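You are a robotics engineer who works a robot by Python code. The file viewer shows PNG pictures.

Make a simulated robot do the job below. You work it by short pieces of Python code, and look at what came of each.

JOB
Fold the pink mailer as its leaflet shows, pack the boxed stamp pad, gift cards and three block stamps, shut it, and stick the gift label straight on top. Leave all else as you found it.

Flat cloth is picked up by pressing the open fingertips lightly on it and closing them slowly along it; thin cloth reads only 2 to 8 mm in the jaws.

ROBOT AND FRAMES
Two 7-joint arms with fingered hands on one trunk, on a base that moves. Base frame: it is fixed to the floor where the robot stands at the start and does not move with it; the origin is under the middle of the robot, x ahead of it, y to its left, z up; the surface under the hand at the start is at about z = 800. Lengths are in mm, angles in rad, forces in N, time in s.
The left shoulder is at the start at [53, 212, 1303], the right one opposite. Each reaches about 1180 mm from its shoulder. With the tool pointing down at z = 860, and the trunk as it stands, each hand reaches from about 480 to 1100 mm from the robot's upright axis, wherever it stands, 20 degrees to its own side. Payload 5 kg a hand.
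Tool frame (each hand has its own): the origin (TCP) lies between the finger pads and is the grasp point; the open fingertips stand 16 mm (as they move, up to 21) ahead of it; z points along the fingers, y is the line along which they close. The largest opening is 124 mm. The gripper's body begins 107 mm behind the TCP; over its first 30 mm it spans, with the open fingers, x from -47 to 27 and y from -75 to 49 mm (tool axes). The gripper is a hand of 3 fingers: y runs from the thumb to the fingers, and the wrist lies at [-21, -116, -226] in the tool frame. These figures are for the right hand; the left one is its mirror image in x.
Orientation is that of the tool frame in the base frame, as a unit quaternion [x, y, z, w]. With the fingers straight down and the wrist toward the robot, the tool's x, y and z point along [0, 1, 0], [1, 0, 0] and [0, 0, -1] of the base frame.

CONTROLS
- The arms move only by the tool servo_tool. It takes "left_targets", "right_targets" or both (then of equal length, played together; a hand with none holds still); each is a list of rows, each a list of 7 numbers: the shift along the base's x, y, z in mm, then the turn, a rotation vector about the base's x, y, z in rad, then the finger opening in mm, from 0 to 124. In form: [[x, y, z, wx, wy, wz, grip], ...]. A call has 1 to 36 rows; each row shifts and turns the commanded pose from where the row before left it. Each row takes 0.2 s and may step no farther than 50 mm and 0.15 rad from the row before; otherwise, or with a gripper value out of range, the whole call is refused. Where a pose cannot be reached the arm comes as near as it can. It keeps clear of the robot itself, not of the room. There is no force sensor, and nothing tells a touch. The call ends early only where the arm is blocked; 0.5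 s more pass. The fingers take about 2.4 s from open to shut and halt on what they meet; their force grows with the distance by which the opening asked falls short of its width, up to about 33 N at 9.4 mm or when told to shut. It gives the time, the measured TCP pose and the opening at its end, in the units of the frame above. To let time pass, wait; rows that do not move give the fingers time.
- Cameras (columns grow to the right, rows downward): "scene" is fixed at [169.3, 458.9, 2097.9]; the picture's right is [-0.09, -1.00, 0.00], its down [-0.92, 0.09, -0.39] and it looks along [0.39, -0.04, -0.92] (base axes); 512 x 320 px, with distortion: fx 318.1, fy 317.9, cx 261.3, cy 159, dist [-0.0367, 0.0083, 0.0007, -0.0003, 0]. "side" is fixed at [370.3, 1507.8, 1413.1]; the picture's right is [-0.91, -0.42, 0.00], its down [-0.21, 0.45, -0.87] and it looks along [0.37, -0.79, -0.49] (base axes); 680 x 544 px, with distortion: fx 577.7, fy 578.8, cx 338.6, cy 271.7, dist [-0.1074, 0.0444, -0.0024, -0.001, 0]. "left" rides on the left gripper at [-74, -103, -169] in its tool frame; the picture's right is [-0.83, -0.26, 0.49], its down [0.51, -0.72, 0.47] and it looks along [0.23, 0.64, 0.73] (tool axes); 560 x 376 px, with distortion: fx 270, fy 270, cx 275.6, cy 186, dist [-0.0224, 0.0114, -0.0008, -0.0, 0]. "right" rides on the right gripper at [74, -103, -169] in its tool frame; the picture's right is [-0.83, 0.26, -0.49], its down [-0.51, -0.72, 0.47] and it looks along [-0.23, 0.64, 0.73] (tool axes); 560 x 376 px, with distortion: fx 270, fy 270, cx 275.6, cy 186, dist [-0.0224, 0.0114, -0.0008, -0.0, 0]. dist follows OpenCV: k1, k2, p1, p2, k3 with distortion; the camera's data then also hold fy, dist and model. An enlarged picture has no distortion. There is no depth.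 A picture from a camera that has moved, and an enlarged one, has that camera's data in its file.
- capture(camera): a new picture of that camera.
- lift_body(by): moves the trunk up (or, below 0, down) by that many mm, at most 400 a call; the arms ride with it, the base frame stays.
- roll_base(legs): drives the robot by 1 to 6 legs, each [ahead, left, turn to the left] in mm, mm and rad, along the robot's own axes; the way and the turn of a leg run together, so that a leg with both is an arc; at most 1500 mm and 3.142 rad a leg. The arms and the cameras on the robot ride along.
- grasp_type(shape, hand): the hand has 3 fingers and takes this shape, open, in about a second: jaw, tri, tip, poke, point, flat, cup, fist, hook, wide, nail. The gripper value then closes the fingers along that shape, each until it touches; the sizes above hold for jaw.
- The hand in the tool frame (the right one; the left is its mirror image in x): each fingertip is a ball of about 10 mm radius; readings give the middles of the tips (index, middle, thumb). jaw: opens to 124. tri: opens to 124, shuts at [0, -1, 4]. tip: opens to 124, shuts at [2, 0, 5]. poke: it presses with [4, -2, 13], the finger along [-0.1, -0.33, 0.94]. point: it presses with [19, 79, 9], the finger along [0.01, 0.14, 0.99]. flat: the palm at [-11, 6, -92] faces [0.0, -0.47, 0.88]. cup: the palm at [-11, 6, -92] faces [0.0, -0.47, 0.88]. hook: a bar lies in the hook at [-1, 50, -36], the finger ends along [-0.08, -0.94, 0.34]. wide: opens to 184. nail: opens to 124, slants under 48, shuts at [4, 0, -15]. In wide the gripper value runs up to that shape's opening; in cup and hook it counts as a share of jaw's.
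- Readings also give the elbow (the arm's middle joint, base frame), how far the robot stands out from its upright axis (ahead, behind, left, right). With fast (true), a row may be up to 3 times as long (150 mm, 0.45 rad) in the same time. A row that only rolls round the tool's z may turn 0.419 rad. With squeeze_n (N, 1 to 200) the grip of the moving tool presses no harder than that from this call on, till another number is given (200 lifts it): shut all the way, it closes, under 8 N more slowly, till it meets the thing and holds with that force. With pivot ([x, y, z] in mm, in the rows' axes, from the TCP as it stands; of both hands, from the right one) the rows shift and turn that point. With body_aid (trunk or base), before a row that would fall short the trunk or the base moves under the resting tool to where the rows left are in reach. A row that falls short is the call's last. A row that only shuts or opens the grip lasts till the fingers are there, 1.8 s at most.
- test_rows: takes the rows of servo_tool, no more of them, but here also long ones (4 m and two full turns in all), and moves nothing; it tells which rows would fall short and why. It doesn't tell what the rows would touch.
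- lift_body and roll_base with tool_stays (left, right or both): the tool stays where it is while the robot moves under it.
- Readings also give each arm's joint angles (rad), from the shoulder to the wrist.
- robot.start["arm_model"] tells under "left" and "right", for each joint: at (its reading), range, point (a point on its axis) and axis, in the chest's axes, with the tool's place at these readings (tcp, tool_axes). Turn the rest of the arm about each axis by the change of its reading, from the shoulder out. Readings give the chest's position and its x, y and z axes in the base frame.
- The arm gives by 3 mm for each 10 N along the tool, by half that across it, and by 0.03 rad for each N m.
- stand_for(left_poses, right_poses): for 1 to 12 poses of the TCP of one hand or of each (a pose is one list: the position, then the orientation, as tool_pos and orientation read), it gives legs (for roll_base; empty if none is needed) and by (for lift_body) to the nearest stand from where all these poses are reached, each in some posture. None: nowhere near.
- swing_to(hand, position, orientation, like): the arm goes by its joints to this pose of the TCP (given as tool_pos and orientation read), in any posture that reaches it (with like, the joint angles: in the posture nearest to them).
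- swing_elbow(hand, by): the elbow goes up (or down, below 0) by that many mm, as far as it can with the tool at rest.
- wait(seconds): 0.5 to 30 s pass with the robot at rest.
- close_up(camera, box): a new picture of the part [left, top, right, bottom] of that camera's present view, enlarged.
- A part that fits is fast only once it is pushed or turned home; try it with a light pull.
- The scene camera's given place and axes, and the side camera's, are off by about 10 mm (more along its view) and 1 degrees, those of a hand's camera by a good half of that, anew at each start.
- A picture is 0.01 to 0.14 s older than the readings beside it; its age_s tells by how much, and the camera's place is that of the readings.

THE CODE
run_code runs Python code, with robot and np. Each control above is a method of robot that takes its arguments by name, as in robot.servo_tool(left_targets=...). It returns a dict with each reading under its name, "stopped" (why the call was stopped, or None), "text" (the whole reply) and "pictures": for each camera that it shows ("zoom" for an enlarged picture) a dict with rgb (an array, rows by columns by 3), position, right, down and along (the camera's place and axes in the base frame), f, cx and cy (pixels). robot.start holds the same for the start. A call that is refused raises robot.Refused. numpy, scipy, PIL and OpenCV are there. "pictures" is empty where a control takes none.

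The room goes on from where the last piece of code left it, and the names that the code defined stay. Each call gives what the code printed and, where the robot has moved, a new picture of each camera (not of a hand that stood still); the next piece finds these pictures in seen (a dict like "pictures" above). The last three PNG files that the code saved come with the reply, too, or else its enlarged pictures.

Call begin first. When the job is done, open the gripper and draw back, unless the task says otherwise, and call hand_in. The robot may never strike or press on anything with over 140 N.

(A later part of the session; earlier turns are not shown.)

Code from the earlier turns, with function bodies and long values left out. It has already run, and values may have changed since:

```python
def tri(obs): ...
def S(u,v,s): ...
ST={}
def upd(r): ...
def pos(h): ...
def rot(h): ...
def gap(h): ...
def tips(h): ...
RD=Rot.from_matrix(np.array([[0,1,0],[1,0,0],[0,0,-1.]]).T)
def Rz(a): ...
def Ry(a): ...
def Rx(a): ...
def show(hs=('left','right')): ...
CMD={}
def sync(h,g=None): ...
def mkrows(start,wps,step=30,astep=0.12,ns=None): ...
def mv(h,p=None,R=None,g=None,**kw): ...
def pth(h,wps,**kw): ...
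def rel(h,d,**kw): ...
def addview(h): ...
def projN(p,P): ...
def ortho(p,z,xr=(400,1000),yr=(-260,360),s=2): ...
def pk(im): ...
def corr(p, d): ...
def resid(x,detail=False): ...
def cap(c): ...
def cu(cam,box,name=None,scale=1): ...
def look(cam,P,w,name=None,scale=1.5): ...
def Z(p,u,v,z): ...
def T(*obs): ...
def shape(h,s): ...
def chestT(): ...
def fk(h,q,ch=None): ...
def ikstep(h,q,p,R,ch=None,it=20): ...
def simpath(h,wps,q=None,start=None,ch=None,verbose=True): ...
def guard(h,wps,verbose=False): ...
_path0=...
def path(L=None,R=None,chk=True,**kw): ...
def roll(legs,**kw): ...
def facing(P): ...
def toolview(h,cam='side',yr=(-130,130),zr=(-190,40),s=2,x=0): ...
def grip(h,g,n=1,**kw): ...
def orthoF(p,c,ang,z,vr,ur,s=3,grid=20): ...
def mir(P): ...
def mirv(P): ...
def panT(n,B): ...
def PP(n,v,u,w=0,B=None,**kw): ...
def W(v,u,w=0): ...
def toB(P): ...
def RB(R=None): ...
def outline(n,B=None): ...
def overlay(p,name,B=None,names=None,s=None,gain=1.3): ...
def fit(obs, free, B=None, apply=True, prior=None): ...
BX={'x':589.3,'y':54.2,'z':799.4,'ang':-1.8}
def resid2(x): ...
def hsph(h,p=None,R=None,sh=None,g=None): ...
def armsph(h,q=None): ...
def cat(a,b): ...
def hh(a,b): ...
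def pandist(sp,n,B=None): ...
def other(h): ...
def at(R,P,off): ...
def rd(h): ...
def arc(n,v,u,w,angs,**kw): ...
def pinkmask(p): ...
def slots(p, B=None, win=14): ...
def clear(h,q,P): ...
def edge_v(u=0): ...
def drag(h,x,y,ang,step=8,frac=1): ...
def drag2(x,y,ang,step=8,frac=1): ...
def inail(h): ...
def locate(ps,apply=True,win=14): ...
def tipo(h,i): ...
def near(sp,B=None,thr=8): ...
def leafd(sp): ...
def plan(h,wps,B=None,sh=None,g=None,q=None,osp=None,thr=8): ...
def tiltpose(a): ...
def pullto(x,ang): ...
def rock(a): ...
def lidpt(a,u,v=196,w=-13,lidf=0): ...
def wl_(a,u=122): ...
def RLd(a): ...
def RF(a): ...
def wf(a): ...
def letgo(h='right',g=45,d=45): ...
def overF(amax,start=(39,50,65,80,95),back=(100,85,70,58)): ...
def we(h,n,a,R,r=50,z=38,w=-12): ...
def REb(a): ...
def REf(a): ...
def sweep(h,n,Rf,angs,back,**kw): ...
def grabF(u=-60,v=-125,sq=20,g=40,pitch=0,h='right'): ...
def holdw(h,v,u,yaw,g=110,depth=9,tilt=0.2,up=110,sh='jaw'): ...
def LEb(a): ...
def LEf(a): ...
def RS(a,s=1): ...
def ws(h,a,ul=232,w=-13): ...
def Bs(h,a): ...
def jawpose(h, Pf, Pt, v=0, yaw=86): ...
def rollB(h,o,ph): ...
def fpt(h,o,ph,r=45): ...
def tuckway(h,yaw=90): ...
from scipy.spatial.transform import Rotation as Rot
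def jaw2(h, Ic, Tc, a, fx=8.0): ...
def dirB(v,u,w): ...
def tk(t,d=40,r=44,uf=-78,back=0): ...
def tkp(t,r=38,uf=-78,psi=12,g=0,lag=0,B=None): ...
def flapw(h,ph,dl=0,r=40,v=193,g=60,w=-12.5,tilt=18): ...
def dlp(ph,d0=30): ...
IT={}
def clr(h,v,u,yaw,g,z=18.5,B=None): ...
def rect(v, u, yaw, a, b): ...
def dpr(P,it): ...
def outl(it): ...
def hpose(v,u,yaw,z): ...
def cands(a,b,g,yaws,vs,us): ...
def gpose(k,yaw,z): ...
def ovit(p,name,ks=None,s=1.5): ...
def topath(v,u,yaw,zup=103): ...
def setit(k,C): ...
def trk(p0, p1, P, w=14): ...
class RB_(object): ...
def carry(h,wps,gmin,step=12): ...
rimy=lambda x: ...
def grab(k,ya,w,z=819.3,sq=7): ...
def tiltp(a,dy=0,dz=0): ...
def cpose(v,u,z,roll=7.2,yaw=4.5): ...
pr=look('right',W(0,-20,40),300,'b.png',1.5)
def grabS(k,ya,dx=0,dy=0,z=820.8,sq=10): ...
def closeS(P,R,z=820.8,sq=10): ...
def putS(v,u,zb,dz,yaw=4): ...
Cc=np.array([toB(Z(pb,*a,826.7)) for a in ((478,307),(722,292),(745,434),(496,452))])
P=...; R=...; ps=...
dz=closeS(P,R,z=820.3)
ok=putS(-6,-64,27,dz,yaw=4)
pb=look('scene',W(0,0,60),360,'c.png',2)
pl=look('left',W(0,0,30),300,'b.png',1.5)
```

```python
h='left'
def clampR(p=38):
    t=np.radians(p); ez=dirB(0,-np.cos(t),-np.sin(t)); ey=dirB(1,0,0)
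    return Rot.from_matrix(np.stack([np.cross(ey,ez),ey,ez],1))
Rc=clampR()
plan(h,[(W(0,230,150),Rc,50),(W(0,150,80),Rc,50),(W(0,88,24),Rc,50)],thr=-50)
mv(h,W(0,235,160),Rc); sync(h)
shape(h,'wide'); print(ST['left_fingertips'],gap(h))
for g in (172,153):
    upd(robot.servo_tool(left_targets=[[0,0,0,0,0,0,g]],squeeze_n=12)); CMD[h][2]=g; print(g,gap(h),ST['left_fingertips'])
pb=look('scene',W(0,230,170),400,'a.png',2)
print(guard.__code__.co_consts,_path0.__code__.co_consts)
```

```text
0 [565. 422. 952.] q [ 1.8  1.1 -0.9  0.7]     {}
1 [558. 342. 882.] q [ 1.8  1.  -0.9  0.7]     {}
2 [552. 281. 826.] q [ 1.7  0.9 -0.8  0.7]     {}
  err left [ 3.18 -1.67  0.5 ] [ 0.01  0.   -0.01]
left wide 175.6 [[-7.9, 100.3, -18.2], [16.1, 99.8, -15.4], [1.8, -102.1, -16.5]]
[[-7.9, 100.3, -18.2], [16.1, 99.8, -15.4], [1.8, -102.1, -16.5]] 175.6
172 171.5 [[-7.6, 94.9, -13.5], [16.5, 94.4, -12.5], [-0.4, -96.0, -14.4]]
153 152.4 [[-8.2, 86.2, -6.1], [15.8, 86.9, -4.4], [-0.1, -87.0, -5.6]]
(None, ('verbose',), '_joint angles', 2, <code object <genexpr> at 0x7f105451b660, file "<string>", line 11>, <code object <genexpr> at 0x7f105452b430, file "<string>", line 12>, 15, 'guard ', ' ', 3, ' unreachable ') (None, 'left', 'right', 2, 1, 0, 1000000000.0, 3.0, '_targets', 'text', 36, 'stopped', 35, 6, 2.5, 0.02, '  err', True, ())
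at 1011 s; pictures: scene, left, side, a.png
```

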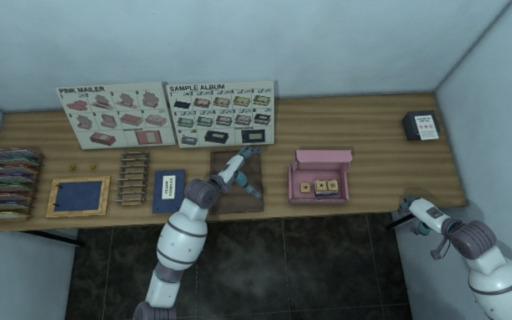

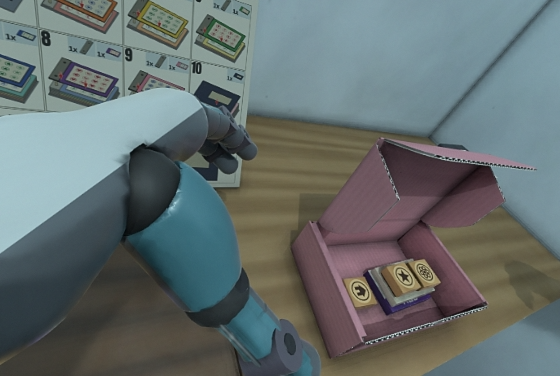

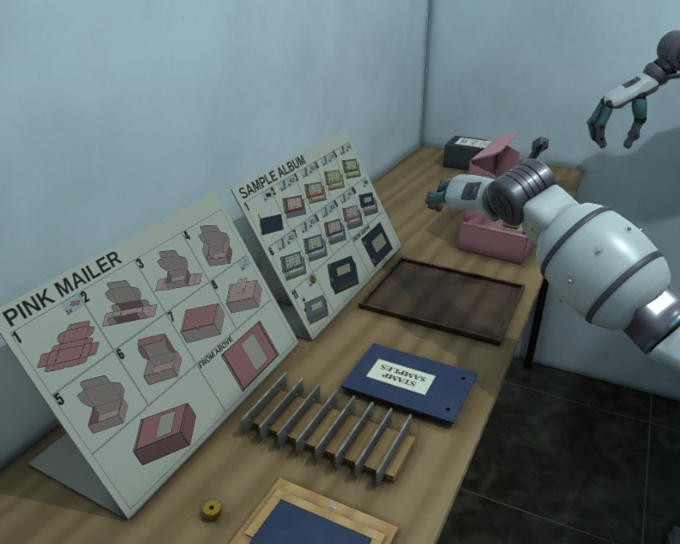

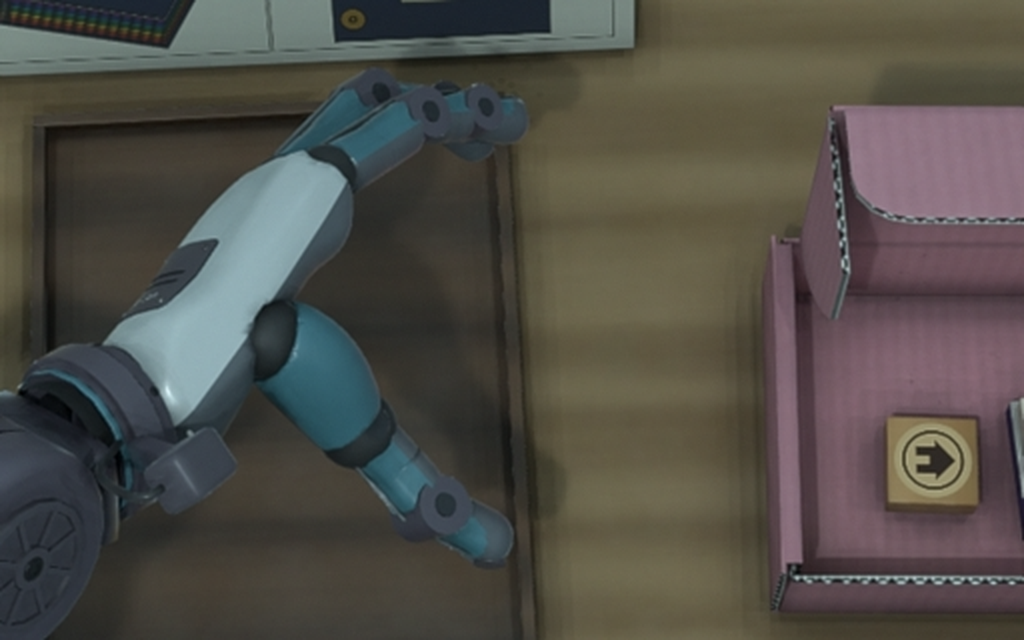

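```python
shape('left','jaw'); grip('left',100,squeeze_n=200)
Rb=RB(Rot.from_euler('y',13,degrees=True)*Rz(-86)*RD)
def bstop(d=0,z=42,u=-22,g=100):
    return (at(Rb,W(77.5+10+d,u,z),[-9,g/2+10,4.7]),Rb,g)
P,R,g=bstop(); print('tips',[toB(P+R.apply(t)) for t in ([-9,60,4.7],[16,60,4.7],[0,-60.5,3.5])])
wl=[(bstop(25)[0]+dirB(0,200,90),Rb,100),(bstop(25)[0]+dirB(0,0,30),Rb,100),bstop(20),bstop(0.5)]
ql=plan('left',wl,thr=20)
osp=cat(hsph('left',*bstop()[:2],'jaw',100),armsph('left',ql))
def lidw(th,t,a,r=32,g=None,pitch=None,u=0,wf=-12,wt=-12):
    B=dict(BX,lid=th,tuck=t)
    F=PP('lid',286-a,u,wf,B=B); Tt=PP('tuck',286+r,u,wt,B=B)
    d=toB(F)-toB(Tt); D=np.hypot(d[0],d[2])
    if pitch is None: pitch=np.degrees(np.arctan2(d[2],d[0]))+0.8
    if g is None: g=D-20.5
    R=RB(Ry(-pitch)*RD)
    return (at(R,F,[0,g/2+10,4.7]),R,float(g)),B
SE=[lidw(0,68,10,g=100,pitch=-5,wf=-24),lidw(0,68,10,g=100,pitch=-5),lidw(15,68,14,g=90,pitch=-5),lidw(30,68,20,g=75,pitch=-3),lidw(45,68,27,g=60,pitch=0),lidw(50,68,30,wt=-18),lidw(50,80,30),lidw(50,92,30),lidw(52,104,30),lidw(60,104,30),lidw(66,104,30),lidw(71,104,30),lidw(72,98,30,g=62,pitch=28),lidw(80,95,30,g=62,pitch=22),lidw(90,90,30,g=62,pitch=15)]
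print([(round(s[0][2]),) for s in SE])
q=plan('right',[(SE[0][0][0]+[-40,-60,110],SE[0][0][1],100),(SE[0][0][0]+[0,0,75],SE[0][0][1],100)]+[s[0] for s in SE],B=[BX,BX]+[s[1] for s in SE],osp=osp,thr=8)
```

```text
left jaw 116.2 [[-9.4, 73.1, 2.6], [15.2, 71.7, 4.2], [-1.5, -72.8, 2.4]]
tips [array([ 87.5, -22. ,  42. ]), array([111.8 , -20.26,  36.39]), array([88.33, 98.83, 43.04])]
0 [684. 420. 938.] q [ 0.8  1.5 -1.7 -1.1]     {}
1 [666. 221. 878.] q [ 0.6  1.4 -1.5 -1.1]     {}
2 [661. 221. 848.] q [ 0.6  1.4 -1.4 -1.1]     {'lid': (19.3, 'cam')}
3 [641. 223. 848.] q [ 0.8  1.4 -1.4 -1. ]     {'B': (2.2, 'index2'), 'eBL': (10.0, 'thumb2'), 'oL': (12.0, 'thumb2'), 'rL': (10.3, 'thumb1'), 'iL': (9.7, 'thumb1'), 'lid': (1.6, 'thumb0'), 'fL': (6.0, 'thumb1'), 'tuck': (17.7, 'cam')}
[(100,), (100,), (90,), (75,), (60,), (48,), (42,), (40,), (37,), (37,), (37,), (37,), (62,), (62,), (62,)]
0 [ 545.  129. 1124.] q [ 2.   0.8 -1.9  0.8]     {}
1 [ 585.  189. 1089.] q [ 1.9  0.7 -1.8  0.9]     {}
2 [ 585.  189. 1014.] q [ 1.9  0.6 -1.7  0.9]    hh (23, 'index2', 'palm') {}
3 [ 573.  190. 1014.] q [ 1.9  0.6 -1.7  0.9]    hh (26, 'index2', 'palm') {'lid': (-1.2, 'index2'), 'tuck': (-0.5, 'index2')}
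4 [ 543.  193. 1008.] q [ 2.   0.6 -1.8  0.9]    hh (44, 'index2', 'palm') {'lid': (-0.5, 'mid2'), 'tuck': (4.2, 'index2')}
5 [521. 195. 991.] q [ 2.1  0.6 -1.7  1. ]     {'lid': (-0.4, 'mid2'), 'tuck': (3.3, 'thumb2')}
6 [505. 197. 966.] q [ 2.1  0.5 -1.7  1. ]     {'lid': (-0.4, 'mid2'), 'tuck': (0.0, 'thumb2')}
7 [507. 196. 963.] q [ 2.1  0.6 -1.8  0.9]     {'lid': (-0.3, 'mid2'), 'tuck': (6.7, 'thumb2')}
8 [508. 196. 957.] q [ 2.1  0.4 -1.6  1. ]     {'lid': (-0.5, 'mid2'), 'tuck': (0.6, 'thumb2')}
9 [509. 196. 953.] q [ 2.2  0.3 -1.6  1. ]     {'lid': (-0.7, 'mid2'), 'tuck': (0.5, 'thumb2')}
10 [508. 196. 947.] q [ 2.2  0.1 -1.5  1.1]     {'lid': (-1.0, 'mid2'), 'tuck': (0.3, 'thumb2')}
11 [498. 197. 931.] q [ 2.3 -0.1 -1.4  1.2]     {'lid': (-1.0, 'mid2'), 'tuck': (0.3, 'thumb2')}
12 [493. 198. 918.] q [ 2.3 -0.3 -1.3  1.2]     {'lid': (-1.0, 'mid2'), 'tuck': (0.3, 'thumb2')}
13 [489. 198. 906.] q [ 2.2 -0.4 -1.3  1.3]     {'lid': (-1.0, 'mid2'), 'tuck': (0.3, 'thumb2')}
14 [476. 199. 902.] q [ 2.3 -0.3 -1.3  1.2]     {'lid': (-0.4, 'mid2')}
15 [469. 200. 891.] q [ 2.3 -0.1 -1.4  1.2]     {'lid': (-0.3, 'mid2')}
16 [464. 200. 876.] q [ 2.2  0.  -1.4  1.2]     {'lid': (-0.0, 'mid2')}
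at 1013 s; pictures: scene, left, side
```

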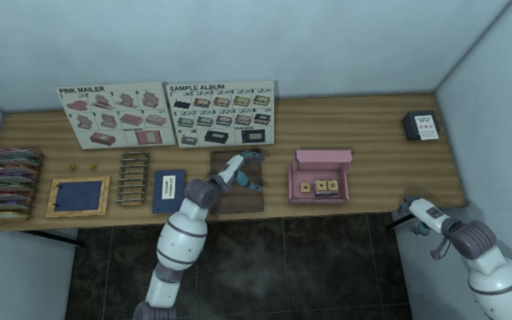

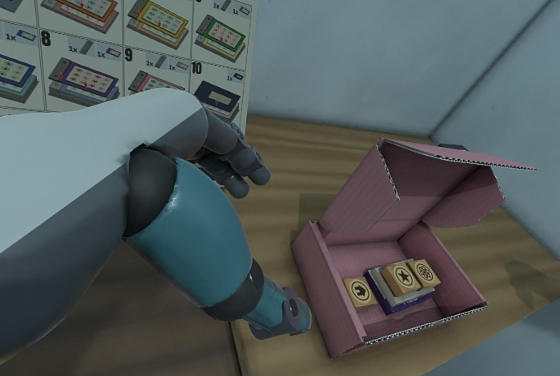

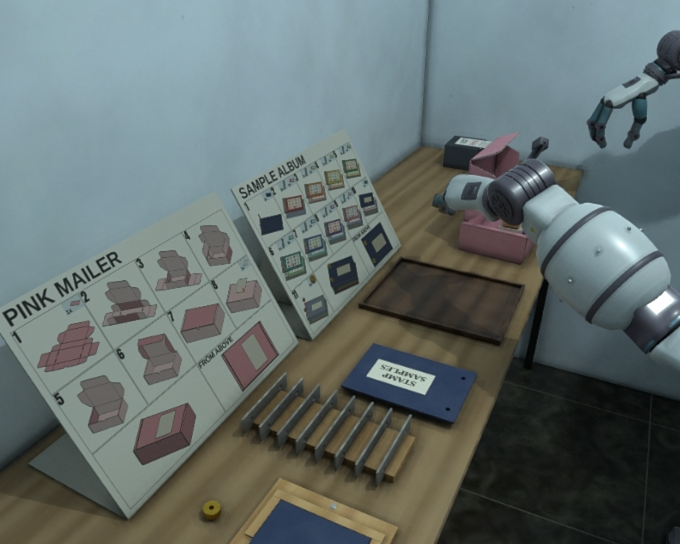

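```python
pth('left',wl[:1]); sync('left',100); pth('left',wl[1:3],step=20); sync('left',100); pth('left',[bstop(6)],step=5); rd('left')
h='right'
P0,R0,_=SE[0][0]
pth(h,[(np.array([400,20,1100.]),RB(RD),100),(P0+[-40,-60,110],R0,100),(P0+[0,0,75],R0,100)]); sync(h,100)
mv(h,P0,R0,100,step=12); rd(h)
pb=look('scene',W(40,20,150),460,'a.png',2); overlay(pb,'a.png',s=2)
pr=look('right',W(20,20,110),400,'b.png',1.5); overlay(pr,'b.png',s=1.5)
pl=look('left',W(20,20,100),400,'c.png',1.5); overlay(pl,'c.png',s=1.5)
```

```text
err left [-2.36  1.3  -0.7 ] [ 0. -0.  0.]
[646.6 222.4 847.5] [646.  223.  846.3] [-0.002, 0.0, 0.003] [[-8.7, 58.6, 5.4], [15.8, 60.4, 4.2], [-0.3, -61.2, 2.4]] 98.6
Traceback (most recent call last):
  File "code158", line 4, in <module>
    pth(h,[(np.array([400,20,1100.]),RB(RD),100),(P0+[-40,-60,110],R0,100),(P0+[0,0,75],R0,100)]); sync(h,100)
    ~~~^^^^^^^^^^^^^^^^^^^^^^^^^^^^^^^^^^^^^^^^^^^^^^^^^^^^^^^^^^^^^^^^^^^^^^^^^^^^^^^^^^^^^^^^^^
RuntimeError: guard right {'wall': 1, 'back': 432, 'rear': 197, 'table': 252}
at 1021 s; pictures: scene, left, side
```

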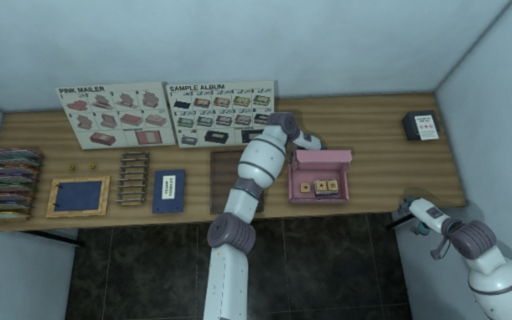

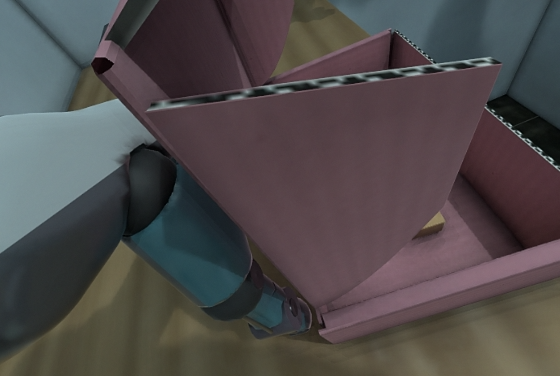

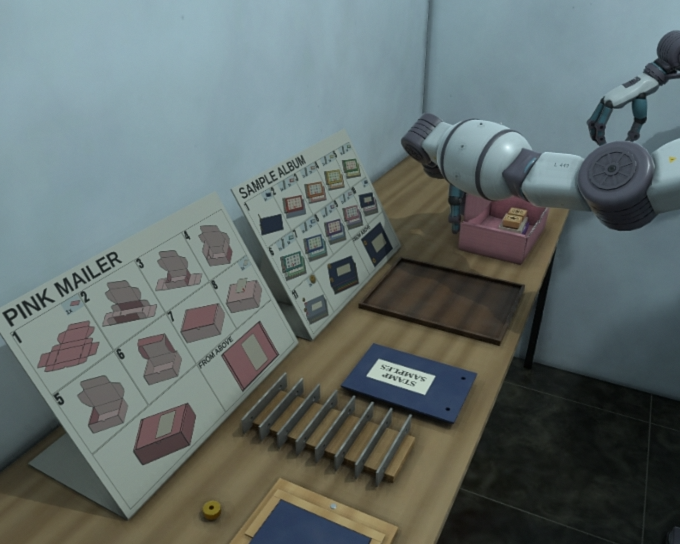

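```python
h='right'; show()
Ra=RB(Ry(-20)*RD)
alt=[(np.array([430,40,1010.]),Rz(15)*Ry(-20)*RD,100),(np.array([470,120,1080.]),Rz(5)*Ry(-20)*RD,100),(P0+[-30,-10,95],RB(Ry(-10)*RD),100),(P0+[0,0,70],R0,100),(P0,R0,100)]
q=plan(h,alt,thr=30)
q=np.array(ST['right_joint angles'])
for w in alt+[s[0] for s in SE[1::2]]:
    o=simpath(h,[w[:2]],q=q,verbose=False); q=o[-1][0]; print(min(clear(h,a[0],a[1])['wall'] for a in o),end=' ')
```

```text
left p [646.  223.  846.3] y [-0.02 -1.   -0.01] z [-0.22  0.02 -0.97] gap 98.6 jaw elb [ 325.9  534.1 1088.7] q [ 1.42  0.01 -0.87  0.72  1.39 -1.44 -1.03]
right p [ 339.6  -71.3 1000.5] y [ 0.96  0.3  -0.01] z [-0.01 -0.   -1.  ] gap 44.4 jaw elb [-149.8 -296.1 1095.3] q [-0.02  1.08  0.47  2.33  1.13 -1.27  0.19]
t 1020.6 out [935.0, 260.0, 293.0, 734.0] base [-155.8, 343.2, 0.0] chest [-120.6, 345.8, 1309.1]
0 [ 430.   40. 1010.] q [ 2.4  0.7 -1.1  0.4]     {}
1 [ 470.  120. 1080.] q [ 2.4  0.5 -1.5  0.7]     {}
2 [ 555.  179. 1109.] q [ 2.1  0.4 -1.8  0.7]     {}
3 [ 585.  189. 1084.] q [ 1.9  0.5 -1.9  0.7]     {}
4 [ 585.  189. 1014.] q [ 1.9  0.5 -1.8  0.7]    hh (25, 'index2', 'palm') {'lid': (10.8, 'index2'), 'tuck': (11.4, 'index2')}
33.6308347640819 84.41937623881016 167.12465989811784 257.9414967074107 274.30136188377384 271.30012899690473 253.19328528167452 255.23403710991178 228.55350862605772 204.8328636171171 198.7238980596856 198.4418194084449
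at 1021 s; pictures: none, as the robot has not moved
```

```python
h='right'
pth(h,alt[:4]); sync(h,100)
mv(h,P0,R0,100,step=12); rd(h)
pb=look('scene',W(40,20,150),460,'a.png',2); overlay(pb,'a.png',s=2)
pr=look('right',W(20,20,110),400,'b.png',1.5); overlay(pr,'b.png',s=1.5)
pl=cap('left'); overlay(pl,'c.png',s=1.5)
```

```text
[ 584.5  189.4 1013.7] [ 584.   188.7 1012.3] [-0.001, -0.002, -0.005] [[8.7, 60.0, 4.9], [-16.6, 58.7, 5.4], [0.2, -61.0, 2.8]] 99.2
at 1026 s; pictures: scene, right, side, a.png, b.png, c.png
```

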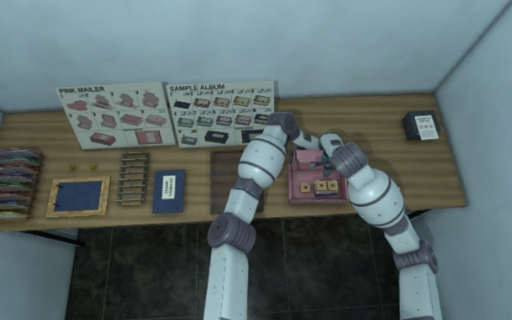

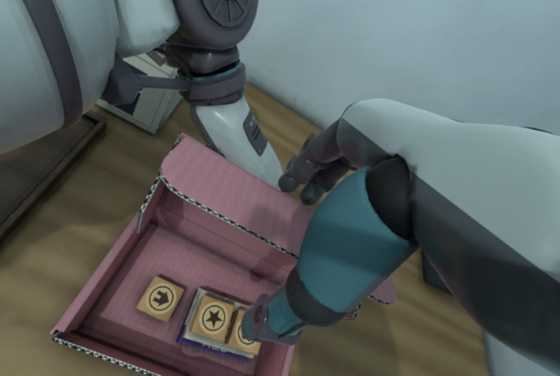

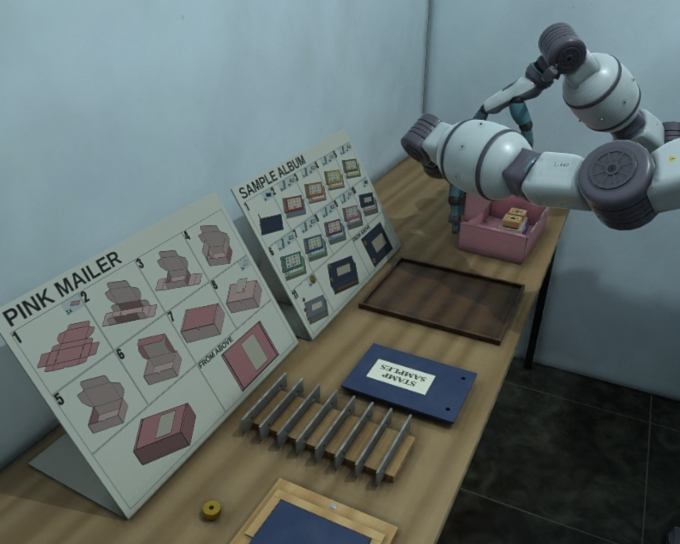

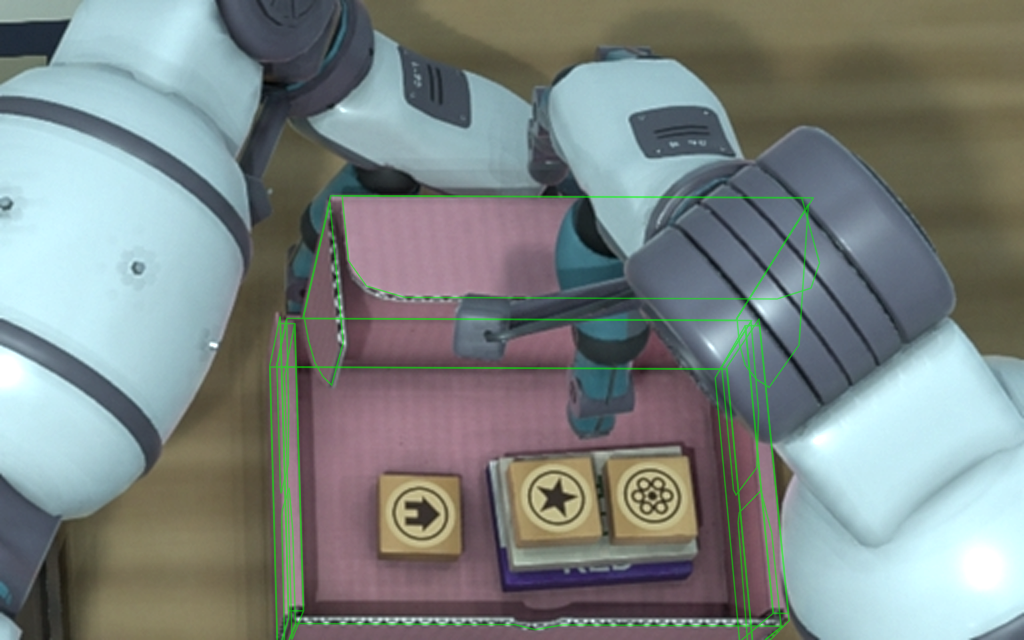

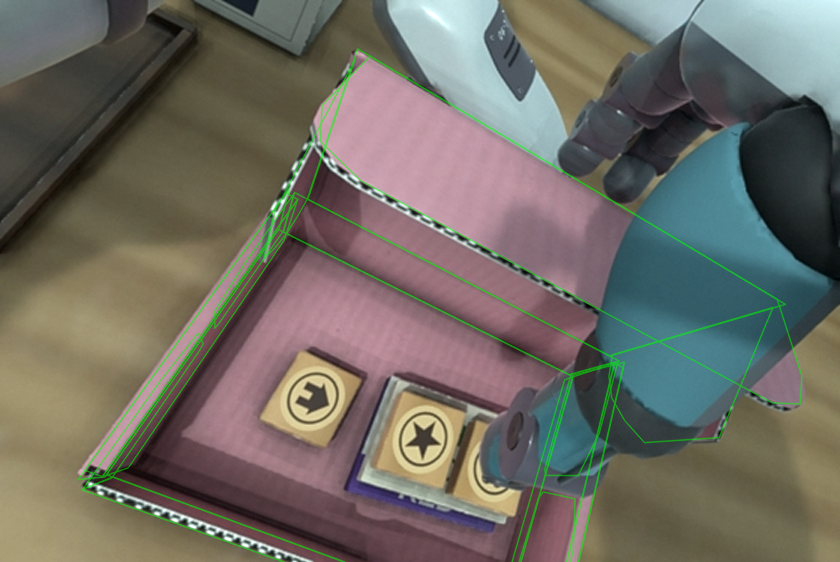

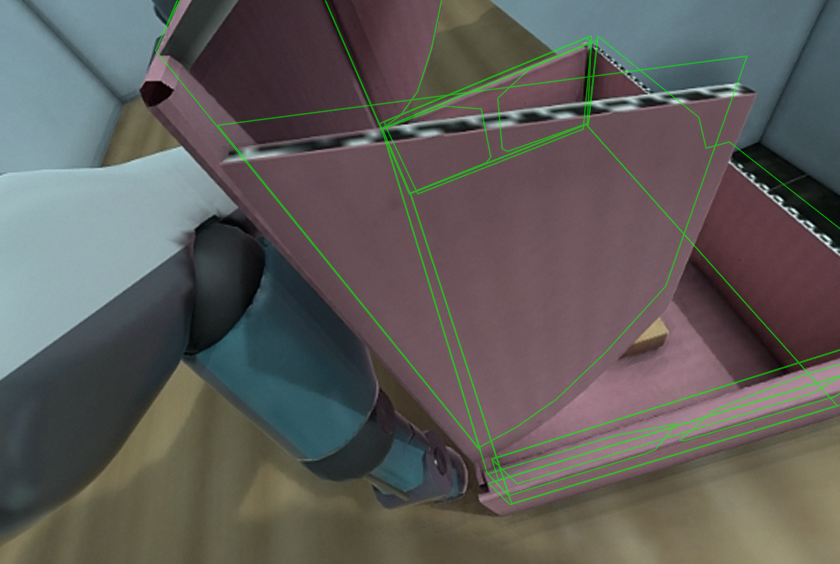

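```python
h='right'
pth(h,[s[0] for s in SE[1:4]],step=5,squeeze_n=200); rd(h)
pl=cap('left'); overlay(pl,'c.png',B=SE[3][1],s=1.5)
pth(h,[lidw(44,68,26,g=70,pitch=0)[0]],step=5); rd(h)
B1=dict(BX,lid=44)
pr=look('right',W(-10,20,90),400,'b.png',1.5); overlay(pr,'b.png',B=B1,s=1.5)
pl=cap('left'); overlay(pl,'a.png',B=B1,s=1.5)
```

```text
[520.7 195.2 990.9] [519.7 194.1 989.5] [-0.001, -0.006, -0.008] [[8.8, 46.7, 4.6], [-16.2, 46.9, 4.6], [0.2, -47.5, 3.7]] 74.2
  err right [ 0.63 -1.29  2.72] [ 0.   -0.01 -0.  ]
[500.9 197.  968.3] [501.5 195.7 971. ] [0.002, -0.011, -0.001] [[8.7, 46.3, 4.8], [-16.2, 46.9, 4.6], [0.0, -46.1, 3.7]] 72.9
at 1031 s; pictures: scene, right, side, c.png, b.png, a.png
```

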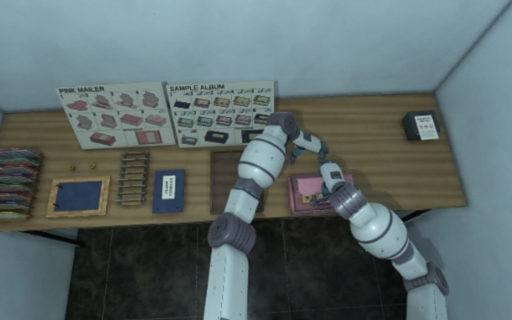

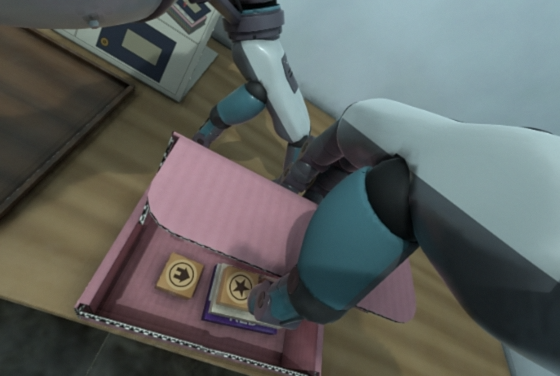

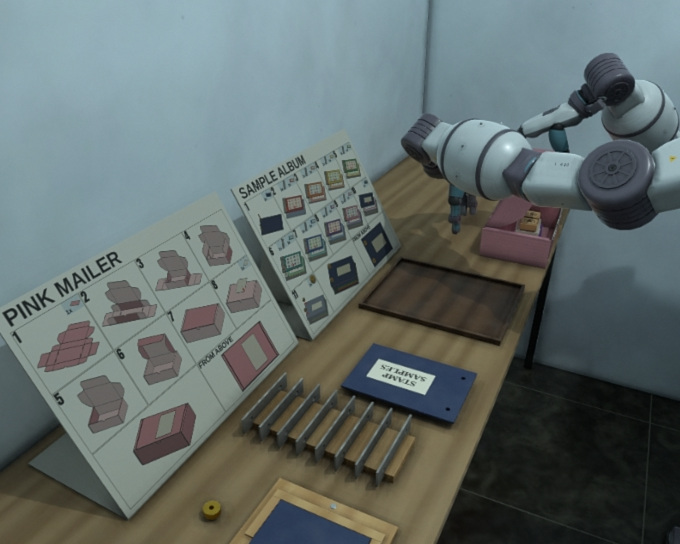

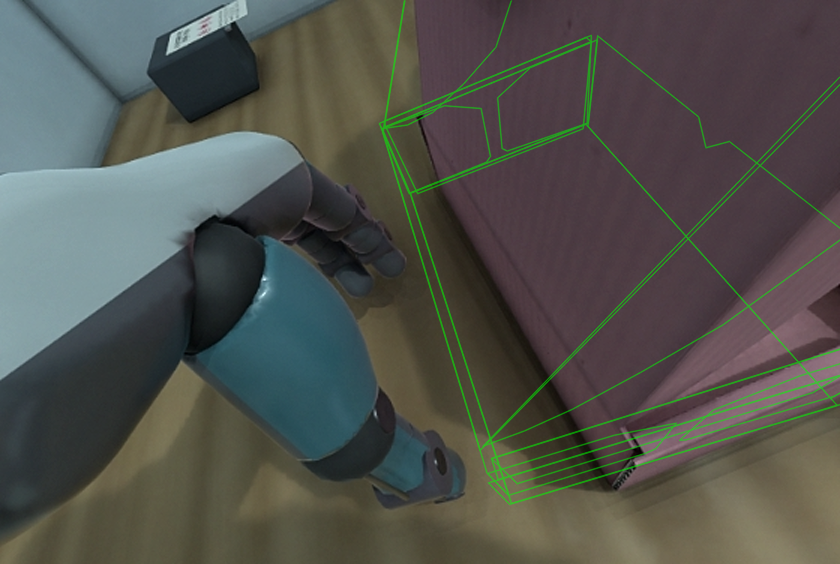

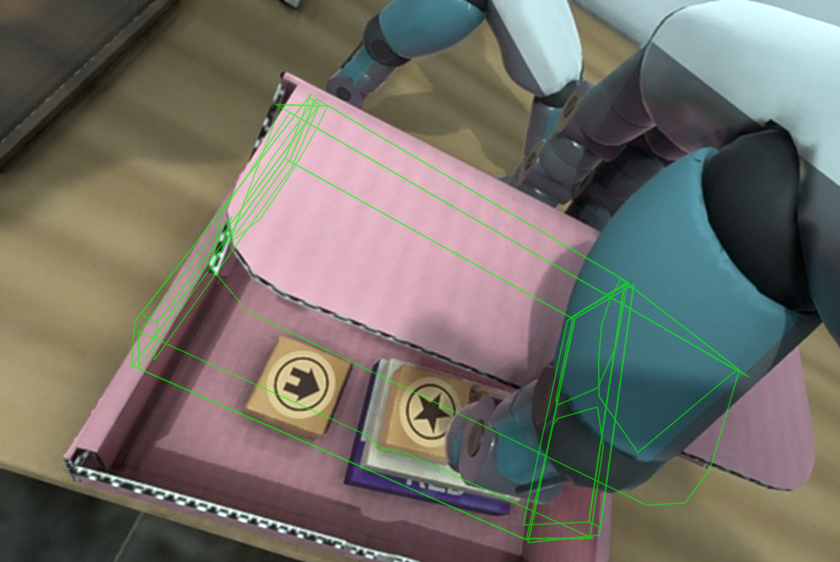

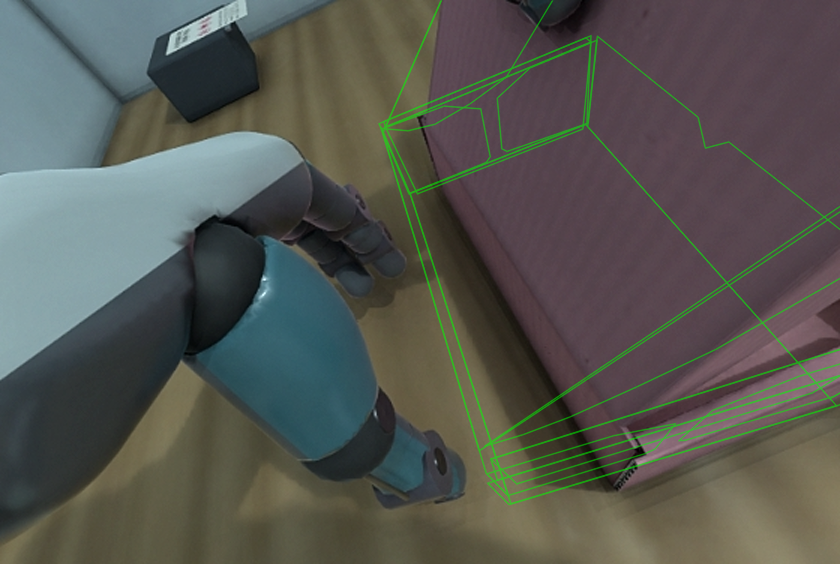

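```python
ps=look('side',W(-40,60,50),300,'c.png',1.5)
pb=look('scene',W(-40,0,80),420,'a.png',2)
print([toB(t) for t in tips('right')])
```

```text
[array([  3.48,   7.43, 164.75]), array([  4.05, -17.47, 164.87]), array([-88.93,  -1.17, 164.79])]
at 1031 s; pictures: c.png, a.png
```

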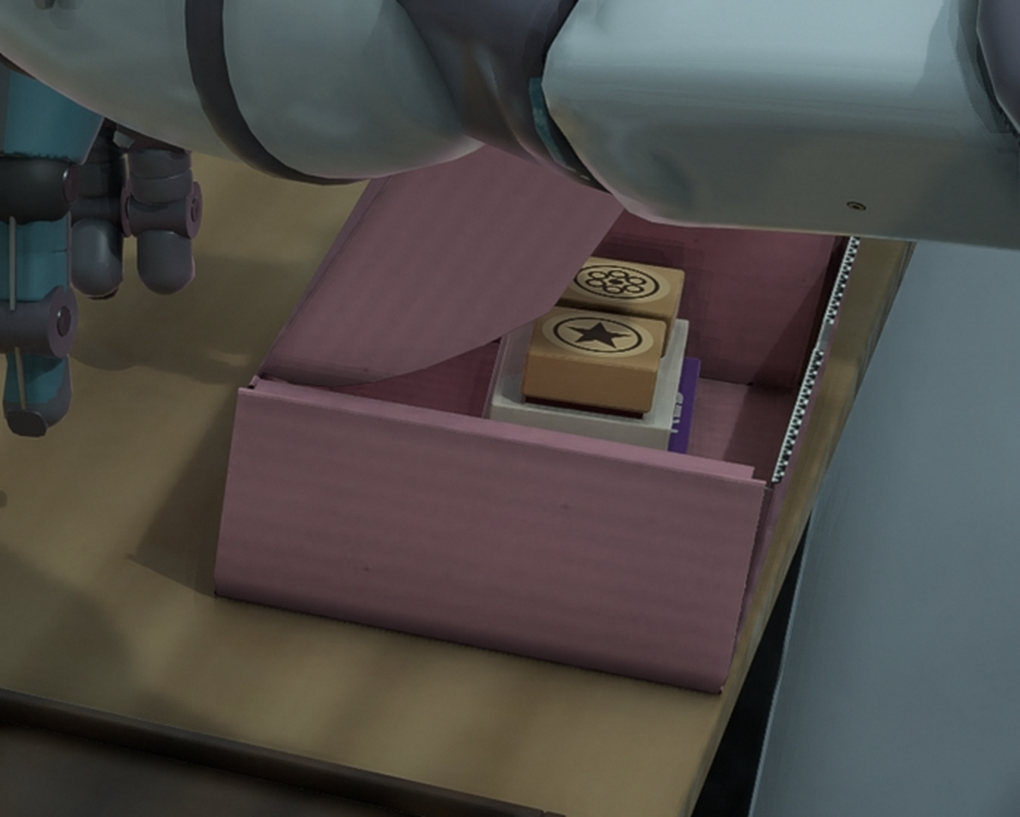

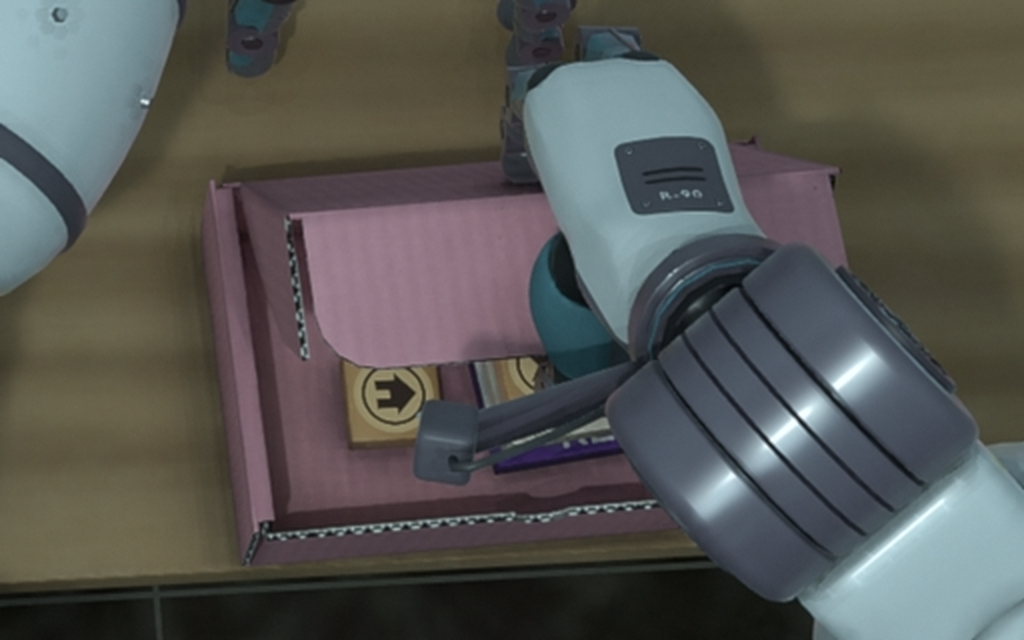

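```python
BX.update(x=505,y=188,ang=0,lid=25)
r=fit([(ps,215,594,'base',75,117),(ps,721,691,'base',-75,117),(pb,246,565,'base',-75,117),(pb,287,216,'lid',286,105),(pb,839,169,'lid',286,-105),(pb,304,358,'fL',258.5,163),(pr,285,75,'lid',286,105)],['x','y','ang','lid'])
overlay(pb,'a.png',s=2); overlay(pr,'b.png',s=1.5)
print([toB(t) for t in tips('right')], near(hsph('right'),BX,15))
print([PP('lid',286-a,0,-12) for a in (10,30,50)], tips('right'))
```

```text
{'x': 505.6, 'y': 193.9, 'ang': 0.5, 'lid': 25.2} res [-0.5 -1.4  0.5 -0.8 -1.5  0.5  0.5  0.5  0.5 -0.6  0.7 -0.2 -0.9 -0.3]
[array([ 42.87,   5.84, 164.75]), array([ 40.97, -19.  , 164.87]), array([-49.94,   6.45, 164.79])] {'lid': (-2.5, 'mid2'), 'tuck': (-4.9, 'thumb1')}
[array([534.6 , 194.17, 996.62]), array([542.97, 194.24, 978.46]), array([551.35, 194.31, 960.3 ])] [[548.45 200.12 966.75]
 [546.76 175.27 966.87]
 [455.64 199.94 966.79]]
at 1031 s; pictures: a.png, b.png
```

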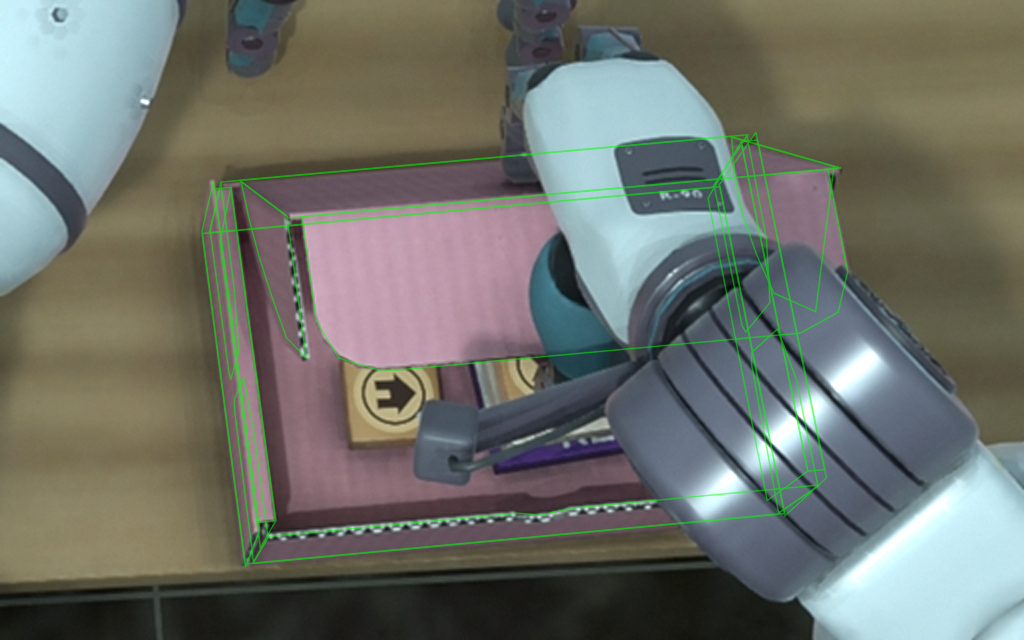

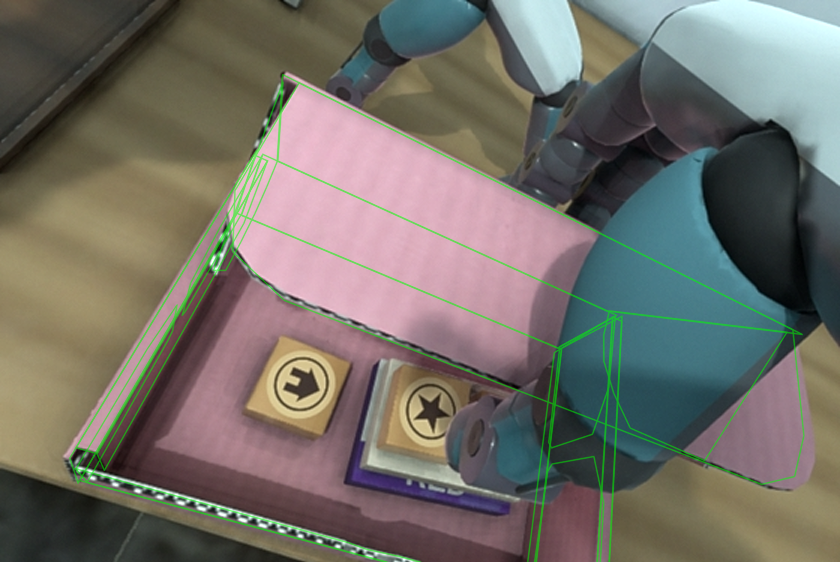

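```python
h='right'
pl0=cap('left'); Qc=W(74,117,35)
for th,a,g in ((26,45,88),(32,49,88),(39,53,86),(46,56,84),(51,57,82)):
    w,B1=lidw(th,68,a,g=g,pitch=0,wf=-11)
    pth(h,[w],step=4); p1=cap('left'); s=trk(pl0,p1,Qc); print(th,s,pos(h)-CMD[h][0])
    if abs(s[0])>8 or s[2]<0.6: break
pr=look('right',W(-10,20,90),400,'b.png',1.5); overlay(pr,'b.png',B=B1,s=1.5)
ps=look('side',W(0,60,70),300,'c.png',1.5); overlay(ps,'c.png',B=B1,s=1.5)
pb=look('scene',W(0,0,80),420,'a.png',2); overlay(pb,'a.png',B=B1,s=2)
```

```text
26 (9.25, -2.0, 0.92) [-0.3  -2.01 -0.09]
at 1033 s; pictures: scene, right, side, b.png, c.png, a.png
```

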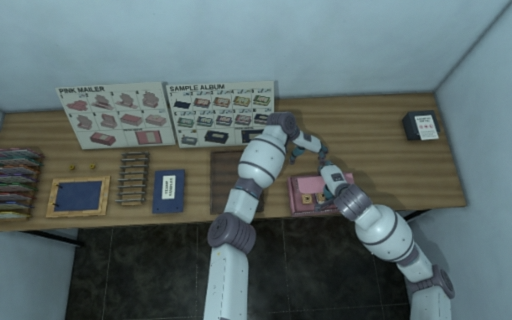

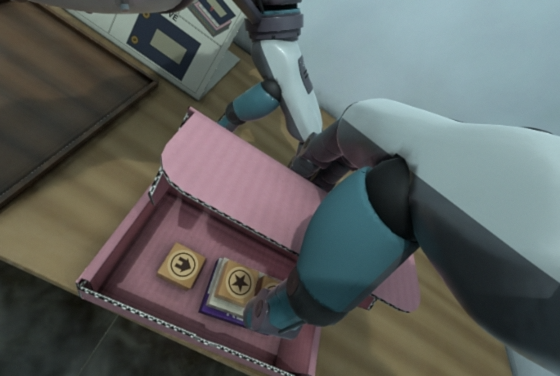

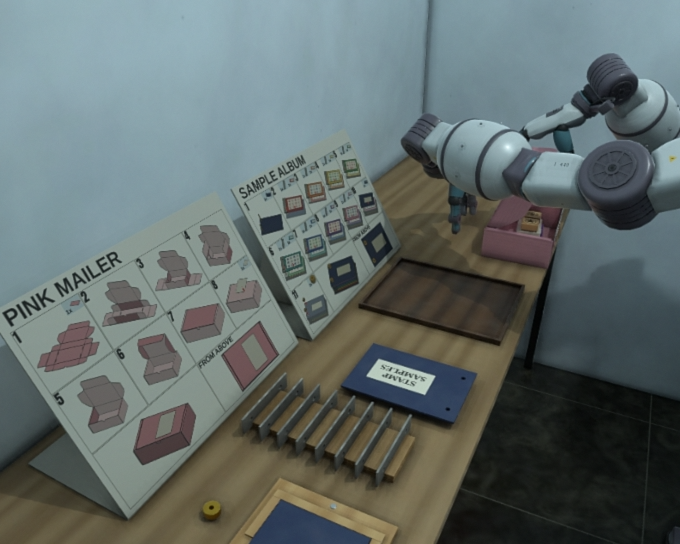

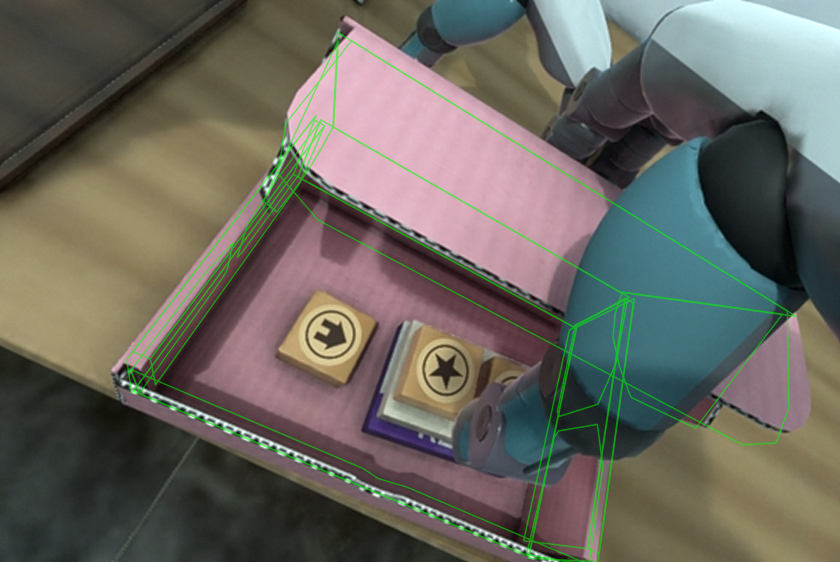

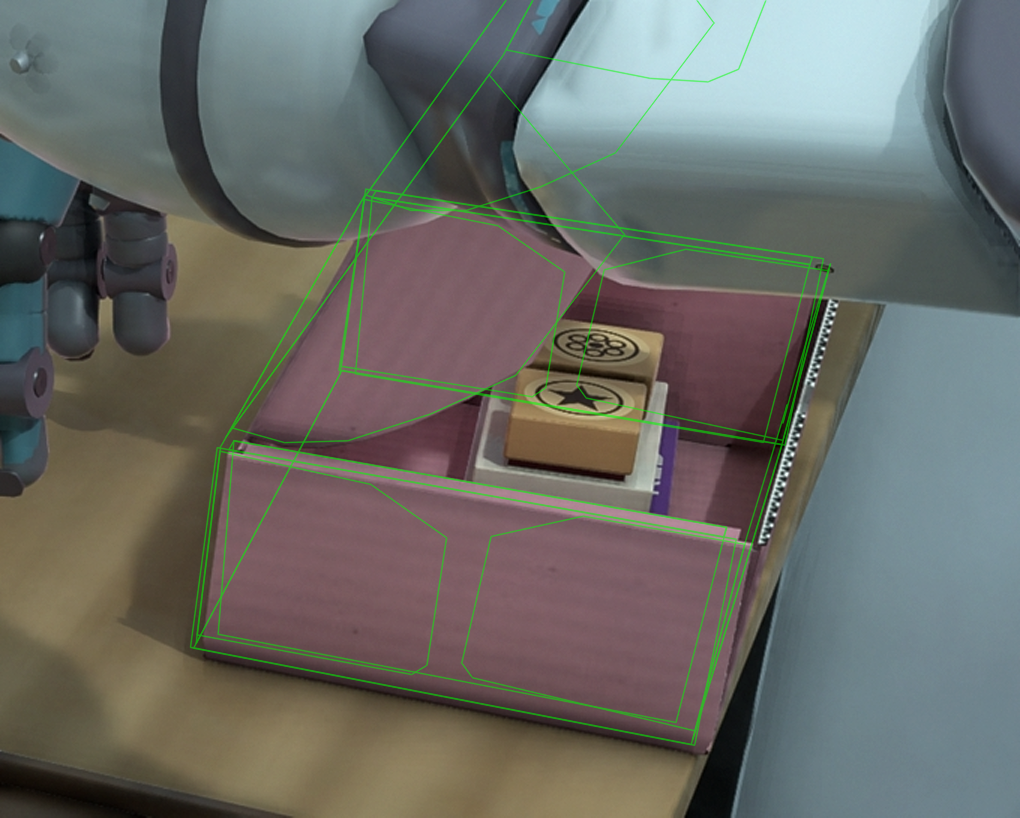

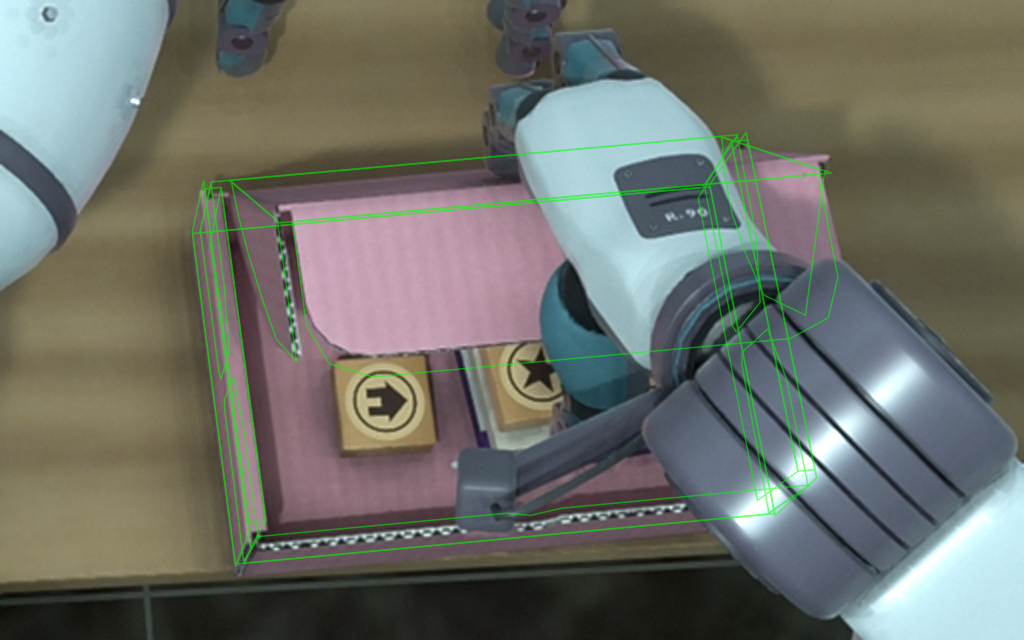

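```python
h='right'
BX.update(x=501.8,y=195.3,ang=0.5)
pth(h,[lidw(th,68,a,g=100,pitch=-3)[0] for th,a in ((15,38),(5,28),(-5,20))],step=6)
rel(h,[0,0,85]); 
pth(h,[(W(-60,-10,290),RB(Ry(-15)*RD),60),(W(-110,-30,200),RB(Ry(-15)*RD),40),(W(-90,-30,150),RB(RD),40)]); sync(h)
BX['lid']=0
pb=look('scene',W(0,0,100),420,'a.png',2); overlay(pb,'a.png',s=2)
ps=look('side',W(0,60,70),300,'c.png',1.5); overlay(ps,'c.png',s=1.5)
```

```text
err right [-1.34 -1.94 -1.31] [ 0.01 -0.   -0.  ]
  err right [-0.14 -0.84 -2.61] [ 0.   -0.01  0.  ]
Traceback (most recent call last):
  File "code165", line 5, in <module>
    pth(h,[(W(-60,-10,290),RB(Ry(-15)*RD),60),(W(-110,-30,200),RB(Ry(-15)*RD),40),(W(-90,-30,150),RB(RD),40)]); sync(h)
    ~~~^^^^^^^^^^^^^^^^^^^^^^^^^^^^^^^^^^^^^^^^^^^^^^^^^^^^^^^^^^^^^^^^^^^^^^^^^^^^^^^^^^^^^^^^^^^^^^^^^^^^^^^
RuntimeError: guard right unreachable 11.756901321227517
at 1036 s; pictures: scene, right, side
```

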